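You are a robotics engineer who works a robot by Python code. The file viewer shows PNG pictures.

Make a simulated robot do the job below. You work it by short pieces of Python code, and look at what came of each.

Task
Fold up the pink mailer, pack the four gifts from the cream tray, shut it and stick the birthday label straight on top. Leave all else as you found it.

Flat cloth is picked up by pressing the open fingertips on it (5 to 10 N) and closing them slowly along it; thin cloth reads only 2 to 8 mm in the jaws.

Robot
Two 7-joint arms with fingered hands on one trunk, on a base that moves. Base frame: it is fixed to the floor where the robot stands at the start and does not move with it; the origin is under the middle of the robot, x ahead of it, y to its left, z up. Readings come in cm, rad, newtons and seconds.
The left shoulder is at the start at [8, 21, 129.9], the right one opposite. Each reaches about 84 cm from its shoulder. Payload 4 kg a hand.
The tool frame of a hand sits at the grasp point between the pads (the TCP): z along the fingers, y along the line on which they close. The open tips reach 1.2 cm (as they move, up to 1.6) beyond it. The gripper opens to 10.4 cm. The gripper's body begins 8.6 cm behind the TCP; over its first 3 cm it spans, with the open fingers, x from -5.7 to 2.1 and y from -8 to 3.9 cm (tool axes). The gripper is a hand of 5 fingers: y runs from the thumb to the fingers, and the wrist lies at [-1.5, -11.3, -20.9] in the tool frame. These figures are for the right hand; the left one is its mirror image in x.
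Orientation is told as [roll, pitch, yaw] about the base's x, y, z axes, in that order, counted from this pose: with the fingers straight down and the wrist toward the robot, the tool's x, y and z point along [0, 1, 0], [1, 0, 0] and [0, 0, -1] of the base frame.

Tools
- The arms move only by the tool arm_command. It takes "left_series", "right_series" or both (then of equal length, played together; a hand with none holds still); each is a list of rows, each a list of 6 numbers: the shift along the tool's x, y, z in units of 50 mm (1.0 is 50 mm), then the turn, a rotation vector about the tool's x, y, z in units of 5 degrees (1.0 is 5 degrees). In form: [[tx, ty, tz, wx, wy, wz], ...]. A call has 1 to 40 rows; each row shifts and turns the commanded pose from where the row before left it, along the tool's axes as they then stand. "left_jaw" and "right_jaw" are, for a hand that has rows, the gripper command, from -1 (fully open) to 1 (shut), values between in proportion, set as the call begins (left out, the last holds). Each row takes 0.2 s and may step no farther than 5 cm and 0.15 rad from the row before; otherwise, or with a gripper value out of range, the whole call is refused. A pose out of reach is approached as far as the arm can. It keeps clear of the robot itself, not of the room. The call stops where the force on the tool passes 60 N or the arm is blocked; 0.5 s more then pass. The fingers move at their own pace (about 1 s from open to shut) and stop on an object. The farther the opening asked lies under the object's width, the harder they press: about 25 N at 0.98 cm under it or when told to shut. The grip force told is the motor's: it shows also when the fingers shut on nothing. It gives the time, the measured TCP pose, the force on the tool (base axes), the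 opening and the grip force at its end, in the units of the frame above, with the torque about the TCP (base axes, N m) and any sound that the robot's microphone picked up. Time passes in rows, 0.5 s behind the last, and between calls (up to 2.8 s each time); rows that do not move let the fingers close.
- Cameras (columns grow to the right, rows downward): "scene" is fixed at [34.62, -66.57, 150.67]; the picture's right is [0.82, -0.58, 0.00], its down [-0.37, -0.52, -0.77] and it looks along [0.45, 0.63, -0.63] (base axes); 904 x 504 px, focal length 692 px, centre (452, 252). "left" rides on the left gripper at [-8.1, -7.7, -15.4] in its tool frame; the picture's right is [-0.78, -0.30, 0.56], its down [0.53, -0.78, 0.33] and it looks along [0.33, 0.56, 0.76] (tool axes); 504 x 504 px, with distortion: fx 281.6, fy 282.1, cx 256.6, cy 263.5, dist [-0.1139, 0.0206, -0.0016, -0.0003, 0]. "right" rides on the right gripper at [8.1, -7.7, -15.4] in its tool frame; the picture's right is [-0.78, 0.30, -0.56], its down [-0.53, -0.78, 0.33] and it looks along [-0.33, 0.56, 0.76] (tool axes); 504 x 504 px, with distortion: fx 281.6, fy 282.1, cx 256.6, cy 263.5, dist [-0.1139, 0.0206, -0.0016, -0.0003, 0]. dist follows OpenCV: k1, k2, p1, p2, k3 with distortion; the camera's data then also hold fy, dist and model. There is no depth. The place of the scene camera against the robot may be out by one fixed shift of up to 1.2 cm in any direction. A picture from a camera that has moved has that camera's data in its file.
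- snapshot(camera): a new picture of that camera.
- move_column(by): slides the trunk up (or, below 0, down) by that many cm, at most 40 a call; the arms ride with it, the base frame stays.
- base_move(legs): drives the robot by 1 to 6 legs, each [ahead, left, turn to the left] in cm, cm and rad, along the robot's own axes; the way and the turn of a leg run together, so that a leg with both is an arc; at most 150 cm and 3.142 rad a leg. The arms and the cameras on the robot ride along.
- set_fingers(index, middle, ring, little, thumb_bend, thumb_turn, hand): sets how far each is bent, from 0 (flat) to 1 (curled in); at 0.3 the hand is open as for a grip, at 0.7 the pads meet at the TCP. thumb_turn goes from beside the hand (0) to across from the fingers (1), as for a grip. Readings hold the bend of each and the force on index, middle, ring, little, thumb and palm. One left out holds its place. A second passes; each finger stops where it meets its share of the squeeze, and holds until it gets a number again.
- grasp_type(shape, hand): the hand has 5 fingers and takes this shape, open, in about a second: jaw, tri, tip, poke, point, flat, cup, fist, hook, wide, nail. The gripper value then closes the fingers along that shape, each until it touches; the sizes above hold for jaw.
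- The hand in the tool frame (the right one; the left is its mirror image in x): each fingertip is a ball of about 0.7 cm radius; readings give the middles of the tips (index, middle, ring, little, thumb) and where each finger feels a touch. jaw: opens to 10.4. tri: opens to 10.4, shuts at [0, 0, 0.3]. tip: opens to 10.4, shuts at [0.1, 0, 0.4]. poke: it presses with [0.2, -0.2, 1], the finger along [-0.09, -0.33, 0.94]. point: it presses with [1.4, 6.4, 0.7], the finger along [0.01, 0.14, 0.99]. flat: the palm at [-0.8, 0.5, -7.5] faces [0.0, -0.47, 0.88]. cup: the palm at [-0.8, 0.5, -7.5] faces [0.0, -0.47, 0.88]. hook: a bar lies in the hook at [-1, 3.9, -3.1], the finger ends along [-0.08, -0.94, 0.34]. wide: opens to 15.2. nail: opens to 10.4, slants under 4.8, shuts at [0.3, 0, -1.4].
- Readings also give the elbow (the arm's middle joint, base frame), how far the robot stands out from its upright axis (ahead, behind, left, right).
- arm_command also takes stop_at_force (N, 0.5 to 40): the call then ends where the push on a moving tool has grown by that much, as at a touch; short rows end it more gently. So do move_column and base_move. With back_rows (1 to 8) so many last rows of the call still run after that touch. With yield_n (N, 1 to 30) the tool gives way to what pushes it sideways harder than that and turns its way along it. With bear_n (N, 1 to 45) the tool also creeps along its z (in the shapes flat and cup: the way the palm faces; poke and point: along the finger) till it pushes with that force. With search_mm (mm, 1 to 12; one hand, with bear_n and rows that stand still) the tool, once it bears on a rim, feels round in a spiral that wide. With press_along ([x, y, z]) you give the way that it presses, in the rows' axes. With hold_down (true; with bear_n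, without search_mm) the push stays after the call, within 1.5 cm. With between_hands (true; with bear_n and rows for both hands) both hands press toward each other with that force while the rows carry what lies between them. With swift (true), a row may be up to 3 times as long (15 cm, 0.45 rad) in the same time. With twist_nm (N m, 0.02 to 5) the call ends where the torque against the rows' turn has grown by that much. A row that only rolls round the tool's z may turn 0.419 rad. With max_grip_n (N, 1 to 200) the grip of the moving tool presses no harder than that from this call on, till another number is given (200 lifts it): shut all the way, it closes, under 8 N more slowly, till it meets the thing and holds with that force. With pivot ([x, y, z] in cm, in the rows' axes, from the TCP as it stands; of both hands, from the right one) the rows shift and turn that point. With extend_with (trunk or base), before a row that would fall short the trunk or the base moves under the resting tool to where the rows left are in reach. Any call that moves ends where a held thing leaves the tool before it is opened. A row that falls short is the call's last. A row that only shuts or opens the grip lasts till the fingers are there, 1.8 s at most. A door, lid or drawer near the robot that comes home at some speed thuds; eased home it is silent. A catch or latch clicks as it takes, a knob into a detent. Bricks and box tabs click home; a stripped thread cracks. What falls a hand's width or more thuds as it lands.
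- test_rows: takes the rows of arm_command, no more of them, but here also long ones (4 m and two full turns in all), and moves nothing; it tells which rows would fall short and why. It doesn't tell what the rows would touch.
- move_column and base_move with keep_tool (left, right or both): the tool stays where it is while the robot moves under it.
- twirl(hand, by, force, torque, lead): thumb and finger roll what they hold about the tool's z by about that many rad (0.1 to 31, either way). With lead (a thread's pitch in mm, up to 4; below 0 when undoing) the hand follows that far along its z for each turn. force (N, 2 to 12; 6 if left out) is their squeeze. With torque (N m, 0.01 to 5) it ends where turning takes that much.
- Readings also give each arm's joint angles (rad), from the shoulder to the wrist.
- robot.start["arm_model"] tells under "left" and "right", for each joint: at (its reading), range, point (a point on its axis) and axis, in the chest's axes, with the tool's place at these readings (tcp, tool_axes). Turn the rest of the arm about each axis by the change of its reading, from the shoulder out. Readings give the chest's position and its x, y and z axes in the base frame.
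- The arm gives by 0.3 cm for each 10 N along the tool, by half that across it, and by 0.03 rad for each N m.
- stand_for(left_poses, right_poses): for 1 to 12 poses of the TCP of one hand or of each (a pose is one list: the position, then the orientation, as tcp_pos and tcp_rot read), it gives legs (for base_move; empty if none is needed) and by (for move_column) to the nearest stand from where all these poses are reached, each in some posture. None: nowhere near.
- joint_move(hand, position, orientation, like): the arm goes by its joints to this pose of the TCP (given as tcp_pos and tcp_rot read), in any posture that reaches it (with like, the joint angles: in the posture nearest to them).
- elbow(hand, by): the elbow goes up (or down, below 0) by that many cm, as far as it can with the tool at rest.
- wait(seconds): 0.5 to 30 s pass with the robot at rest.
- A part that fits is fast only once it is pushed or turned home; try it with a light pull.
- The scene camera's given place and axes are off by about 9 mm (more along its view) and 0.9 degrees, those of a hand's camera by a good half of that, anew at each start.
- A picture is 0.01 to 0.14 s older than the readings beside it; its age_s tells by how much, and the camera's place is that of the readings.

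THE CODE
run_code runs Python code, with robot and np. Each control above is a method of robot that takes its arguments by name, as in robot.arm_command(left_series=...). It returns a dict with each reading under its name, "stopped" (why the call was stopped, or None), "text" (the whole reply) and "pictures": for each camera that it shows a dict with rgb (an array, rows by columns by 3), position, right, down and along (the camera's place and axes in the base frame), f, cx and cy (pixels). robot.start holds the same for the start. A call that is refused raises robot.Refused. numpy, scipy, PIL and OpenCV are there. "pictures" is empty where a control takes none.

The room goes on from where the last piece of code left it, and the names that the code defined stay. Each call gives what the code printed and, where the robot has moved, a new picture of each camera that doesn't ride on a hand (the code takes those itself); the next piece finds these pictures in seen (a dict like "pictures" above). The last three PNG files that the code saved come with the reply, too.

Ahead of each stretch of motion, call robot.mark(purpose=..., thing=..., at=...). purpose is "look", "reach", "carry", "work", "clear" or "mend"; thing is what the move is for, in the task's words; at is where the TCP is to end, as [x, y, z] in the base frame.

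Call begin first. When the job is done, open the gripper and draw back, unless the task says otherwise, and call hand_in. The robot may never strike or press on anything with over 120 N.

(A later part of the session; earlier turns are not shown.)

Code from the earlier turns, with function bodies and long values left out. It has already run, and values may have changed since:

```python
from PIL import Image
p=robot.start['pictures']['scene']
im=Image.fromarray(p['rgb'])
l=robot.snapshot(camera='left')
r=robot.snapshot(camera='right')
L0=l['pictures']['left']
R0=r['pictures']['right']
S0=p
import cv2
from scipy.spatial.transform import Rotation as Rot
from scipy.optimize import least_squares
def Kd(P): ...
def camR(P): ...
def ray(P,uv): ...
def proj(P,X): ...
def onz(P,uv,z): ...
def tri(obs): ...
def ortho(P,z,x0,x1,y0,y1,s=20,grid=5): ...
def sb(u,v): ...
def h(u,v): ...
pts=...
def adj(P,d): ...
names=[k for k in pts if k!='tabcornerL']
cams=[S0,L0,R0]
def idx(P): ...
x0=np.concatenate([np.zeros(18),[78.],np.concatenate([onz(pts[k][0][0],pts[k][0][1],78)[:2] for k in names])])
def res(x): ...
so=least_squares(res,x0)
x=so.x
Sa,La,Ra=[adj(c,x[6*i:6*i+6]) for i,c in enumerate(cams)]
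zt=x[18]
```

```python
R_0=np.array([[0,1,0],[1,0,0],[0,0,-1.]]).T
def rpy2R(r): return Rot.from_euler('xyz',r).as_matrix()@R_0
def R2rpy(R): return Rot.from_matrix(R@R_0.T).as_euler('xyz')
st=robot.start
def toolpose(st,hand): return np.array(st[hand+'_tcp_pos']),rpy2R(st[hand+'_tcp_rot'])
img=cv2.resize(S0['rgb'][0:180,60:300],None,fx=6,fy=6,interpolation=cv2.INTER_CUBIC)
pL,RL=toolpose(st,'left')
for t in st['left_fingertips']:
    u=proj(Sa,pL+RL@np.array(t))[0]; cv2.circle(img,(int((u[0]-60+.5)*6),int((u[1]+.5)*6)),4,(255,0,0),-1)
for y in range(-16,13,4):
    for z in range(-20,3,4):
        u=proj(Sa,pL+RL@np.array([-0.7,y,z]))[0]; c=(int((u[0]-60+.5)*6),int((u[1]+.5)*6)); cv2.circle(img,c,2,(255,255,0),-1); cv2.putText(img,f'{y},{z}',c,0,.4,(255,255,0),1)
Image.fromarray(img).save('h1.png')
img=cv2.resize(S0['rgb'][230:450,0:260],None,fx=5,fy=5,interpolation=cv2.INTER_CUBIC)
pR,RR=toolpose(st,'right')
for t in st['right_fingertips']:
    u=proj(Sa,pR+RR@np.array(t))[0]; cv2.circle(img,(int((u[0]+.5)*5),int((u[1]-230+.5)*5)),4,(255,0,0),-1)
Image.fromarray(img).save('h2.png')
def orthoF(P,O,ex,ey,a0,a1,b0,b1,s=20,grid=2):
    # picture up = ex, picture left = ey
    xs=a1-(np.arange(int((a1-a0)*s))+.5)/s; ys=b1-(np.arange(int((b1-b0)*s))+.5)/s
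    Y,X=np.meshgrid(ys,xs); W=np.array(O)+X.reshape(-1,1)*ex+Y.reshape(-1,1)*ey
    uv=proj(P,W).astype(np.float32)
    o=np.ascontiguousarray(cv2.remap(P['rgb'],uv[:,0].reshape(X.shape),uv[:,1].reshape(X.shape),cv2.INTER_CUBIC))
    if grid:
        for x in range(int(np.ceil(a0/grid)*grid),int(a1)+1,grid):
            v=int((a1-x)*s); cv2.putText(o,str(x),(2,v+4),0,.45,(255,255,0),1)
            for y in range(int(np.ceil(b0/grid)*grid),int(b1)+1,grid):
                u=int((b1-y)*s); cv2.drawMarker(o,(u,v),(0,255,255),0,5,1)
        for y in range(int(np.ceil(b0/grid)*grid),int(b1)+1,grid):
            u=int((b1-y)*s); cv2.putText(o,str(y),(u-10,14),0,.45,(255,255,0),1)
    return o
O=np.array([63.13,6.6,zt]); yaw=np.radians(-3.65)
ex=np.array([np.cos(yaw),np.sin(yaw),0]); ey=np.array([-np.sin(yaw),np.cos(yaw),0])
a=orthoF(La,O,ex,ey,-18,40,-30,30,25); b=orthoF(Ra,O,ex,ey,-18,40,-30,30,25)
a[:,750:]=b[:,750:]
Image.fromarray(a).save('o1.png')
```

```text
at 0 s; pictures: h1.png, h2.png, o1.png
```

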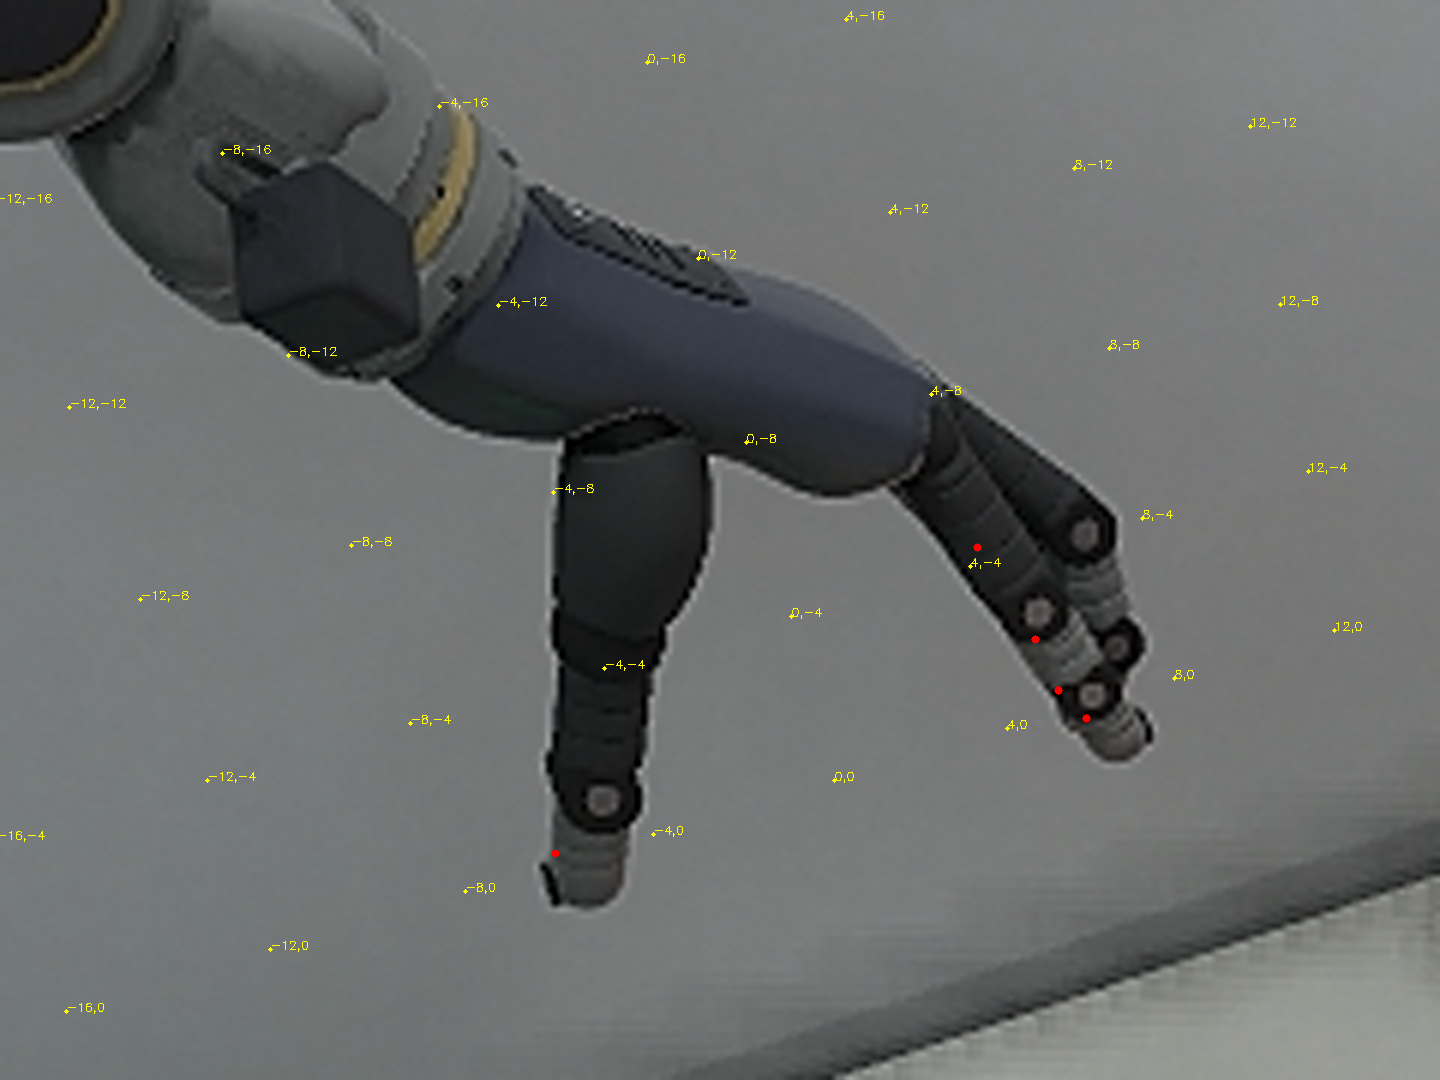

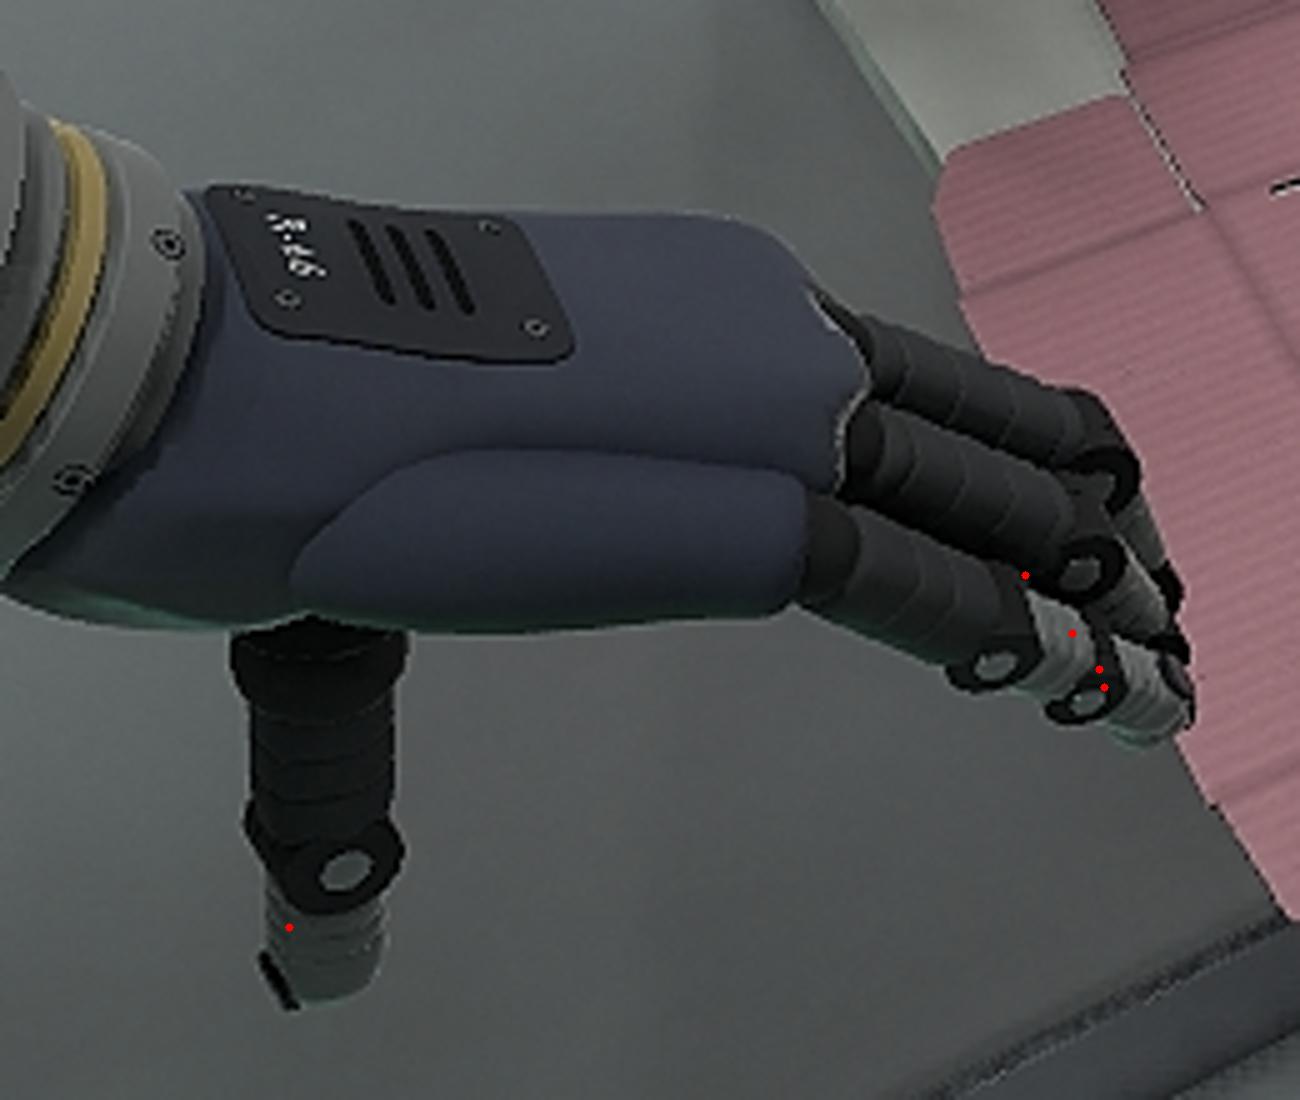

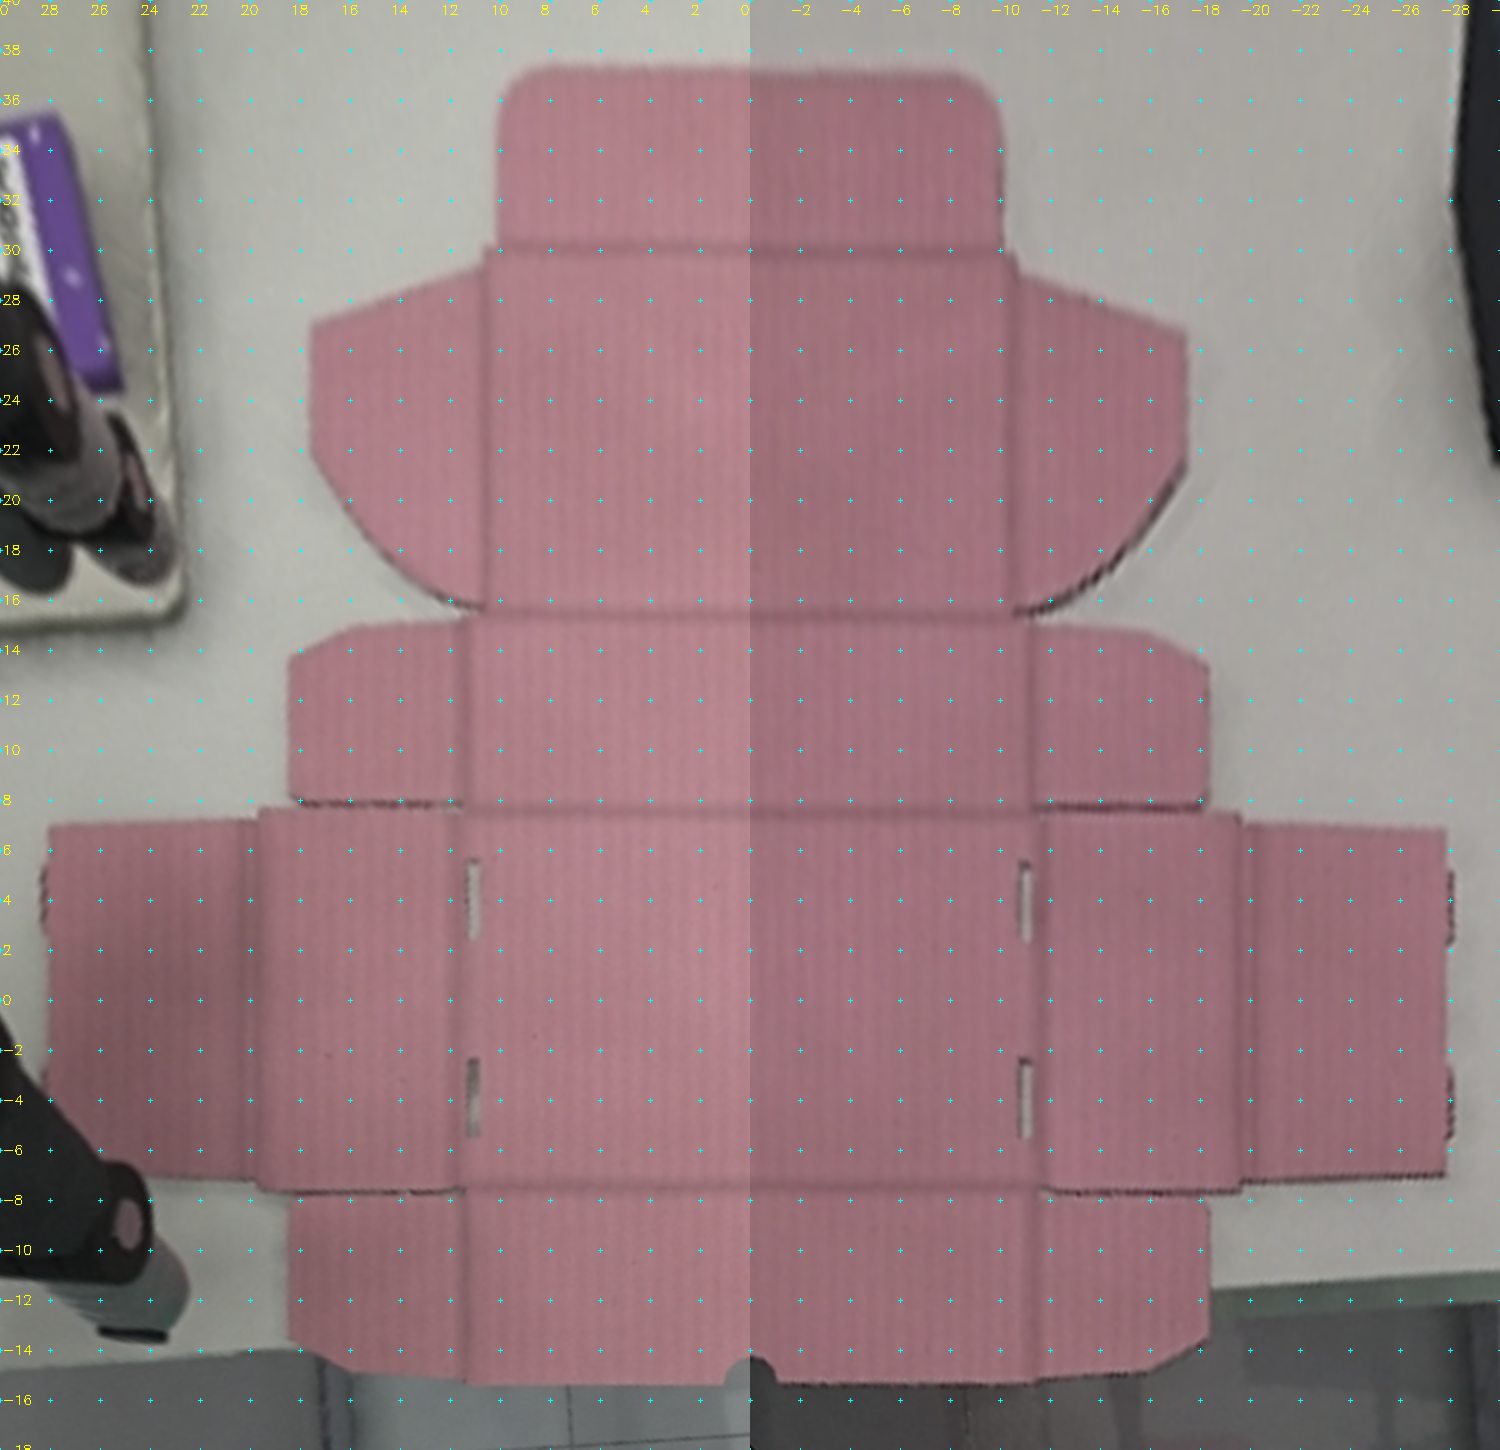

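```python
FL=np.array(st['left_fingertips']);FR=np.array(st['right_fingertips'])
a=cv2.resize(L0['rgb'][210:440,170:330],None,fx=5,fy=5,interpolation=cv2.INTER_CUBIC)
b=cv2.resize(R0['rgb'][210:440,190:350],None,fx=5,fy=5,interpolation=cv2.INTER_CUBIC)
for t in FL:
    u=proj(L0,pL+RL@t)[0]; cv2.circle(a,(int((u[0]-170+.5)*5),int((u[1]-210+.5)*5)),3,(255,0,0),-1)
for t in FR:
    u=proj(R0,pR+RR@t)[0]; cv2.circle(b,(int((u[0]-190+.5)*5),int((u[1]-210+.5)*5)),3,(255,0,0),-1)
Image.fromarray(np.hstack([a,b])).save('h1.png')
known=[(0,pL+RL@FL[4],(157.6,145.4)),(0,pL+RL@FL[0],(245.4,121.6)),(0,pR+RR@FR[4],(65.6,420.6)),(0,pR+RR@FR[3],(228.6,370.6))]
def res2(x):
    cs=[adj(c,x[6*i:6*i+6]) for i,c in enumerate(cams)]
    out=[]
    for i,X,uv in known: out+=list((proj(cs[i],X)[0]-uv)/1.2)
    return np.concatenate([out,res(x)])
so=least_squares(res2,x0); x=so.x
print(so.cost,x[18]); print(x[:18].reshape(3,6)*[1,1,1,57.3,57.3,57.3]); print(res2(x)[:8]*1.2)
for j,k in enumerate(names): print(k,x[19+2*j:21+2*j])
```

```text
24.410688910115287 78.04754016245109
[[ 0.28  0.83 -0.42 -0.93  0.15 -0.6 ]
 [-0.04 -0.06  0.14  0.26 -0.27 -0.15]
 [-0.57  0.36  0.46  0.16 -0.12  0.66]]
[-0.63 -0.89 -0.02  0.28  0.09  0.77 -0.59 -0.94]
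slotLB [67.23 17.45]
slotLF [59.45 17.91]
slotRB [65.85 -4.4 ]
slotRF [58.04 -3.91]
lidflapR [ 88.08 -12.16]
lidflapL [90.32 22.4 ]
earRB [ 74.88 -12.24]
innerRF [ 54.07 -20.41]
innerRB [ 67.66 -21.2 ]
innerLB [71.26 33.91]
cRF [54.37 -4.29]
cRB [69.48 -5.12]
cLB [70.99 17.76]
cLF [55.82 18.58]
lidRB [77.27 -5.06]
lidLB [78.67 16.64]
earLBc [77.28 24.07]
at 0 s; pictures: h1.png
```

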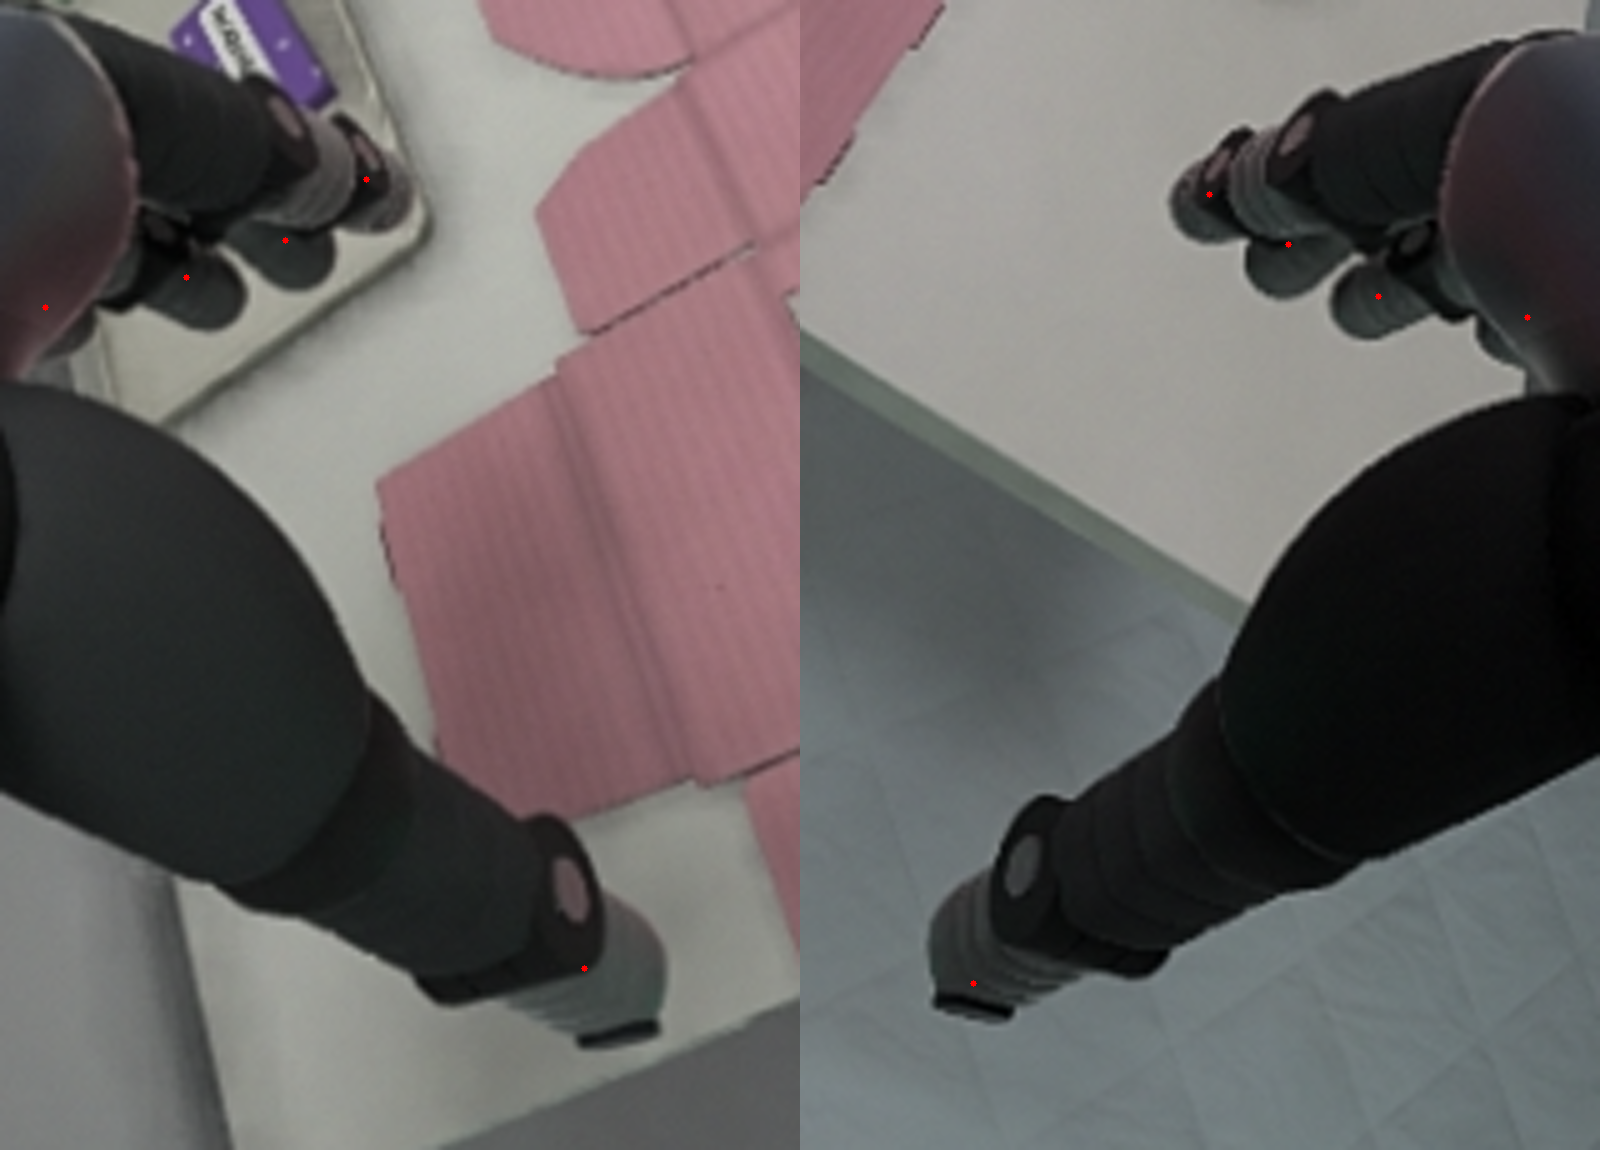

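```python
def cl(u,v): return (170+(u+.5)/5-.5,210+(v+.5)/5-.5)
def cr(u,v): return (190+(u-800+.5)/5-.5,210+(v+.5)/5-.5)
known=known[:4]+[(1,pL+RL@FL[0],cl(375,190)),(1,pL+RL@FL[1],cl(292,247)),(1,pL+RL@FL[2],cl(207,290)),(1,pL+RL@FL[4],cl(612,975)),
(2,pR+RR@FR[0],cr(1212,203)),(2,pR+RR@FR[1],cr(1284,258)),(2,pR+RR@FR[2],cr(1372,300)),(2,pR+RR@FR[4],cr(980,958))]
so=least_squares(res2,x0); x=so.x
print(so.cost,x[18]); print(x[:18].reshape(3,6)*[1,1,1,57.3,57.3,57.3]); print(res2(x)[:24]*1.2)
print(np.sqrt(np.diag(np.linalg.inv(so.jac.T@so.jac)))[18:21])
XY={k:x[19+2*j:21+2*j] for j,k in enumerate(names)}
for k in names: print(k,XY[k])
zt=x[18]
# corrections: scene in base frame, hands in camera frame
dS=x[:6].copy()
dH={'left':np.r_[camR(L0)@x[6:9],camR(L0)@x[9:12]],'right':np.r_[camR(R0)@x[12:15],camR(R0)@x[15:18]]}
def fix(P,name):
    if name=='scene': return adj(P,dS)
    C=camR(P).T; d=dH[name]; return adj(P,np.r_[C@d[:3],C@d[3:]])
Sa,La,Ra=fix(S0,'scene'),fix(L0,'left'),fix(R0,'right')
c=np.mean([XY[k] for k in('slotLB','slotLF','slotRB','slotRF')],0)
dy=(XY['slotLB']+XY['slotLF']-XY['slotRB']-XY['slotRF'])/2
dx=(XY['lidflapL']+XY['lidflapR'])/2-c
print(c,np.linalg.norm(dy),np.degrees(np.arctan2(-dy[0],dy[1])),np.degrees(np.arctan2(dx[1],dx[0])))
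Image.fromarray(ortho(Sa,zt+1.5,70,135,20,55,22)).save('o1.png')
im.crop((280,70,560,210)).resize((1680,840),Image.LANCZOS).save('o2.png')
im.crop((530,280,710,440)).resize((1260,1120),Image.LANCZOS).save('o3.png')
```

```text
29.828812941876468 78.10142477245138
[[ 0.27  0.74 -0.36 -0.92  0.14 -0.61]
 [ 0.02  0.08  0.23  0.08 -0.2  -0.27]
 [-0.48  0.2   0.67  0.23  0.03  0.7 ]]
[-0.73 -0.6  -0.22  0.57  0.16  0.62 -0.83 -1.02  1.11  0.03  1.53  0.85 -1.17 -0.36 -1.47 -0.14 -0.    0.38  0.85 -0.82  0.61  1.05 -0.14 -0.51]
[0.18 0.15 0.15]
slotLB [67.26 17.42]
slotLF [59.48 17.9 ]
slotRB [65.87 -4.46]
slotRF [58.06 -3.98]
lidflapR [ 88.09 -12.25]
lidflapL [90.33 22.34]
earRB [ 74.89 -12.31]
innerRF [ 54.08 -20.49]
innerRB [ 67.68 -21.28]
innerLB [71.28 33.86]
cRF [54.39 -4.36]
cRB [69.5  -5.18]
cLB [71.02 17.73]
cLF [55.85 18.57]
lidRB [77.28 -5.12]
lidLB [78.7 16.6]
earLBc [77.3  24.04]
[62.67  6.72] 21.92462182897578 -3.666766632131505 -3.6071706286127316
at 0 s; pictures: o1.png, o2.png, o3.png
```

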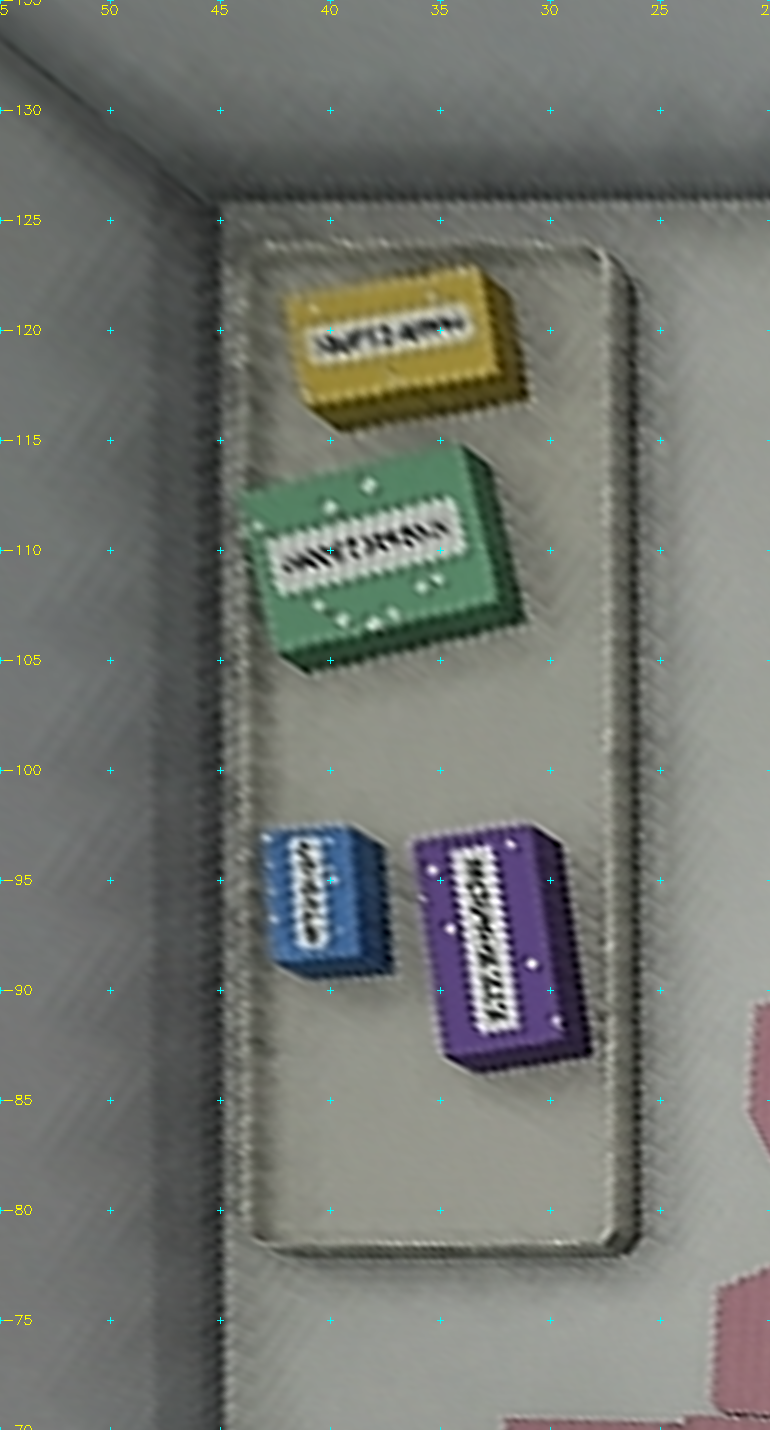

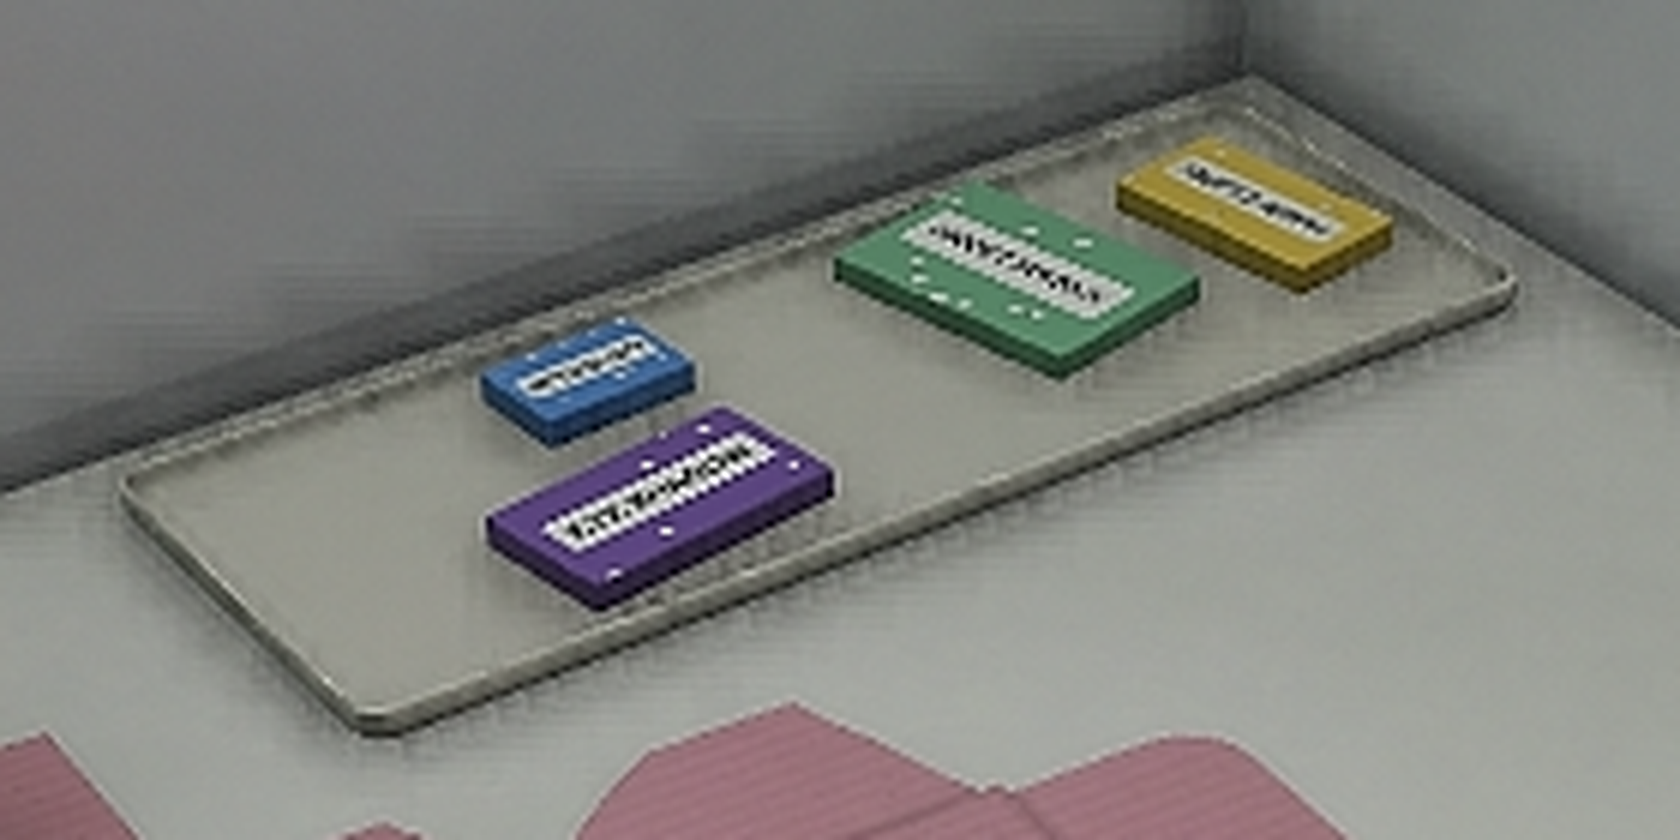

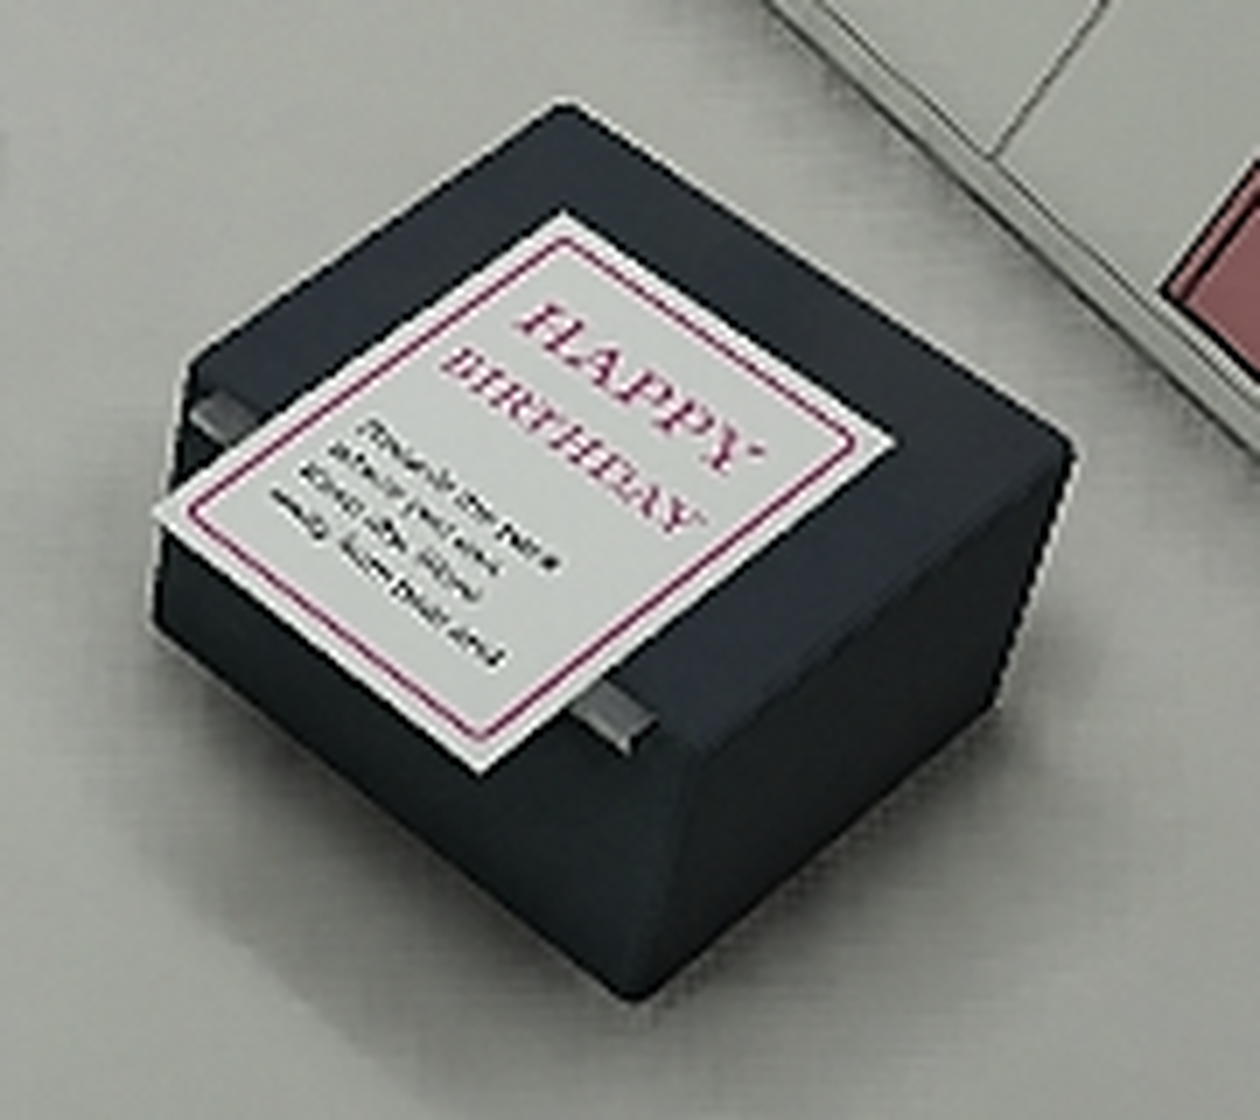

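```python
import datetime
def onplane(P,uv,p0,n):
    o,v=ray(P,uv); return o+v*((np.array(p0)-o)@n)/(v@n)
def h1(u,v): return (60+(u+.5)/6-.5,(v+.5)/6-.5)
def toolpt(uv,xt): 
    X=onplane(Sa,uv,pL+RL@np.array([xt,0,0]),RL[:,0]); return RL.T@(X-pL)
for n,uv,xt in [('iPIP',(1038,610),-1.6),('iDIP',(1093,693),-1.5),('itip',(1115,732),-.7),('mPIP',(1085,533),.2),('mDIP',(1120,647),.3),('iBase',(920,455),-.8),('iMCP?',(850,400),-.9),
  ('tIP',(602,800),-1.0),('tMCP',(610,640),0),('tbase',(635,450),0),('ttip',(588,875),0),('tnail',(556,905),0),('inail',(1149,742),-.7),('palmlow',(835,495),-1),('back',(780,280),1.5),('heel',(480,435),0),('wristtop',(480,120),1.5),('wristbot',(360,380),1),('cam',(330,270),-8.1),('link',(160,270),1.5)]:
    print(n,toolpt(h1(*uv),xt))
# robot base on the floor
for uv in [(0,712),(95,755),(132,890),(88,1005)]:
    print('base',[onz(Ra,h(*uv),z) for z in (10,20,30)])
print('wall/floor',onz(Ra,h(372,560),0),onz(Ra,h(180,920),0),onz(La,h(690,830),0),onz(La,h(770,1000),0))
print('table corner',onz(Sa,(146,197),78),onz(Sa,(488,82),78),onz(Sa,(290,420),78), onz(Ra,h(700,420),78), onz(La,h(440,904),78),onz(La,h(330,347),78))
def d3(u,v): return (530+(u+.5)/7-.5,280+(v+.5)/7-.5)
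for n,a,b in [('lab BL',(565,210),(569,281)),('lab BR',(897,440),(616,320)),('lab FR',(480,775),(600,380)),('lab FL',(153,512),(549,342))]:
    print(n,*tri([(Sa,d3(*a)),(Ra,h(*b))]))
for pt in ([119.5,37,80],[109,37.5,80]):
  for pit in (0,-.3,-.5):
    s=robot.stand_for(left_poses=[pt+[0,pit,0.15]]); print(pt,pit,s['text'])
```

```text
iPIP [-1.6   4.45 -3.62]
iDIP [-1.5   5.3  -1.28]
itip [-0.7   5.87  0.25]
mPIP [ 0.2   6.4  -4.15]
mDIP [ 0.3  6.7 -1.2]
iBase [-0.8   2.92 -7.37]
iMCP? [-0.9   1.73 -8.97]
tIP [-1.   -5.32 -1.87]
tMCP [ 0.   -4.06 -4.8 ]
tbase [ 0.   -2.54 -8.66]
ttip [ 0.   -5.85  0.27]
tnail [ 0.   -6.66  0.73]
inail [-0.7   6.6   0.74]
palmlow [-1.    0.94 -7.09]
back [  1.5    1.54 -10.77]
heel [ 0.   -5.37 -9.76]
wristtop [  1.5   -3.39 -15.27]
wristbot [  1.    -7.07 -11.  ]
cam [ -8.1   -8.45 -16.84]
link [  1.5   -9.84 -13.78]
base [array([25.09,  6.1 , 10.  ]), array([25.34,  4.26, 20.  ]), array([25.58,  2.42, 30.  ])]
base [array([25.49, -9.27, 10.  ]), array([25.7 , -9.75, 20.  ]), array([ 25.92, -10.23,  30.  ])]
base [array([ 10.09, -24.84,  10.  ]), array([ 11.67, -23.93,  20.  ]), array([ 13.25, -23.03,  30.  ])]
base [array([ -5.64, -27.38,  10.  ]), array([ -2.67, -26.25,  20.  ]), array([  0.31, -25.12,  30.  ])]
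wall/floor [ 85.9  -35.92   0.  ] [  6.82 -35.4    0.  ] [50.58 50.84  0.  ] [19.97 49.6   0.  ]
table corner [50.16 47.18 78.  ] [127.73  47.45  78.  ] [ 49.85 -11.38  78.  ] [ 98.53 -56.65  78.  ] [50.11 47.25 78.  ] [127.99  47.31  78.  ]
lab BL [ 90.64 -25.49  85.24] [0.08, 0.08]
lab BR [ 91.12 -33.22  85.34] [0.12, 0.12]
lab FR [ 79.86 -34.03  84.94] [0.09, 0.09]
lab FL [ 79.21 -26.51  84.97] [0.19, 0.19]
[119.5, 37, 80] 0 legs: [[45.0, 15.0, 0.0], [0.0, 0.0, -0.524]]
by: -20.0
[119.5, 37, 80] -0.3 legs: [[45.0, 7.5, 0.0], [0.0, 0.0, -0.262]]
by: -20.0
[119.5, 37, 80] -0.5 legs: [[45.0, 7.5, 0.0]]
by: -30.0
[109, 37.5, 80] 0 legs: [[45.0, 7.5, 0.0]]
by: -20.0
[109, 37.5, 80] -0.3 legs: [[45.0, 0.0, 0.0]]
by: -10.0
[109, 37.5, 80] -0.5 legs: [[37.5, 7.5, 0.0]]
by: -20.0
at 0 s; pictures: scene
```

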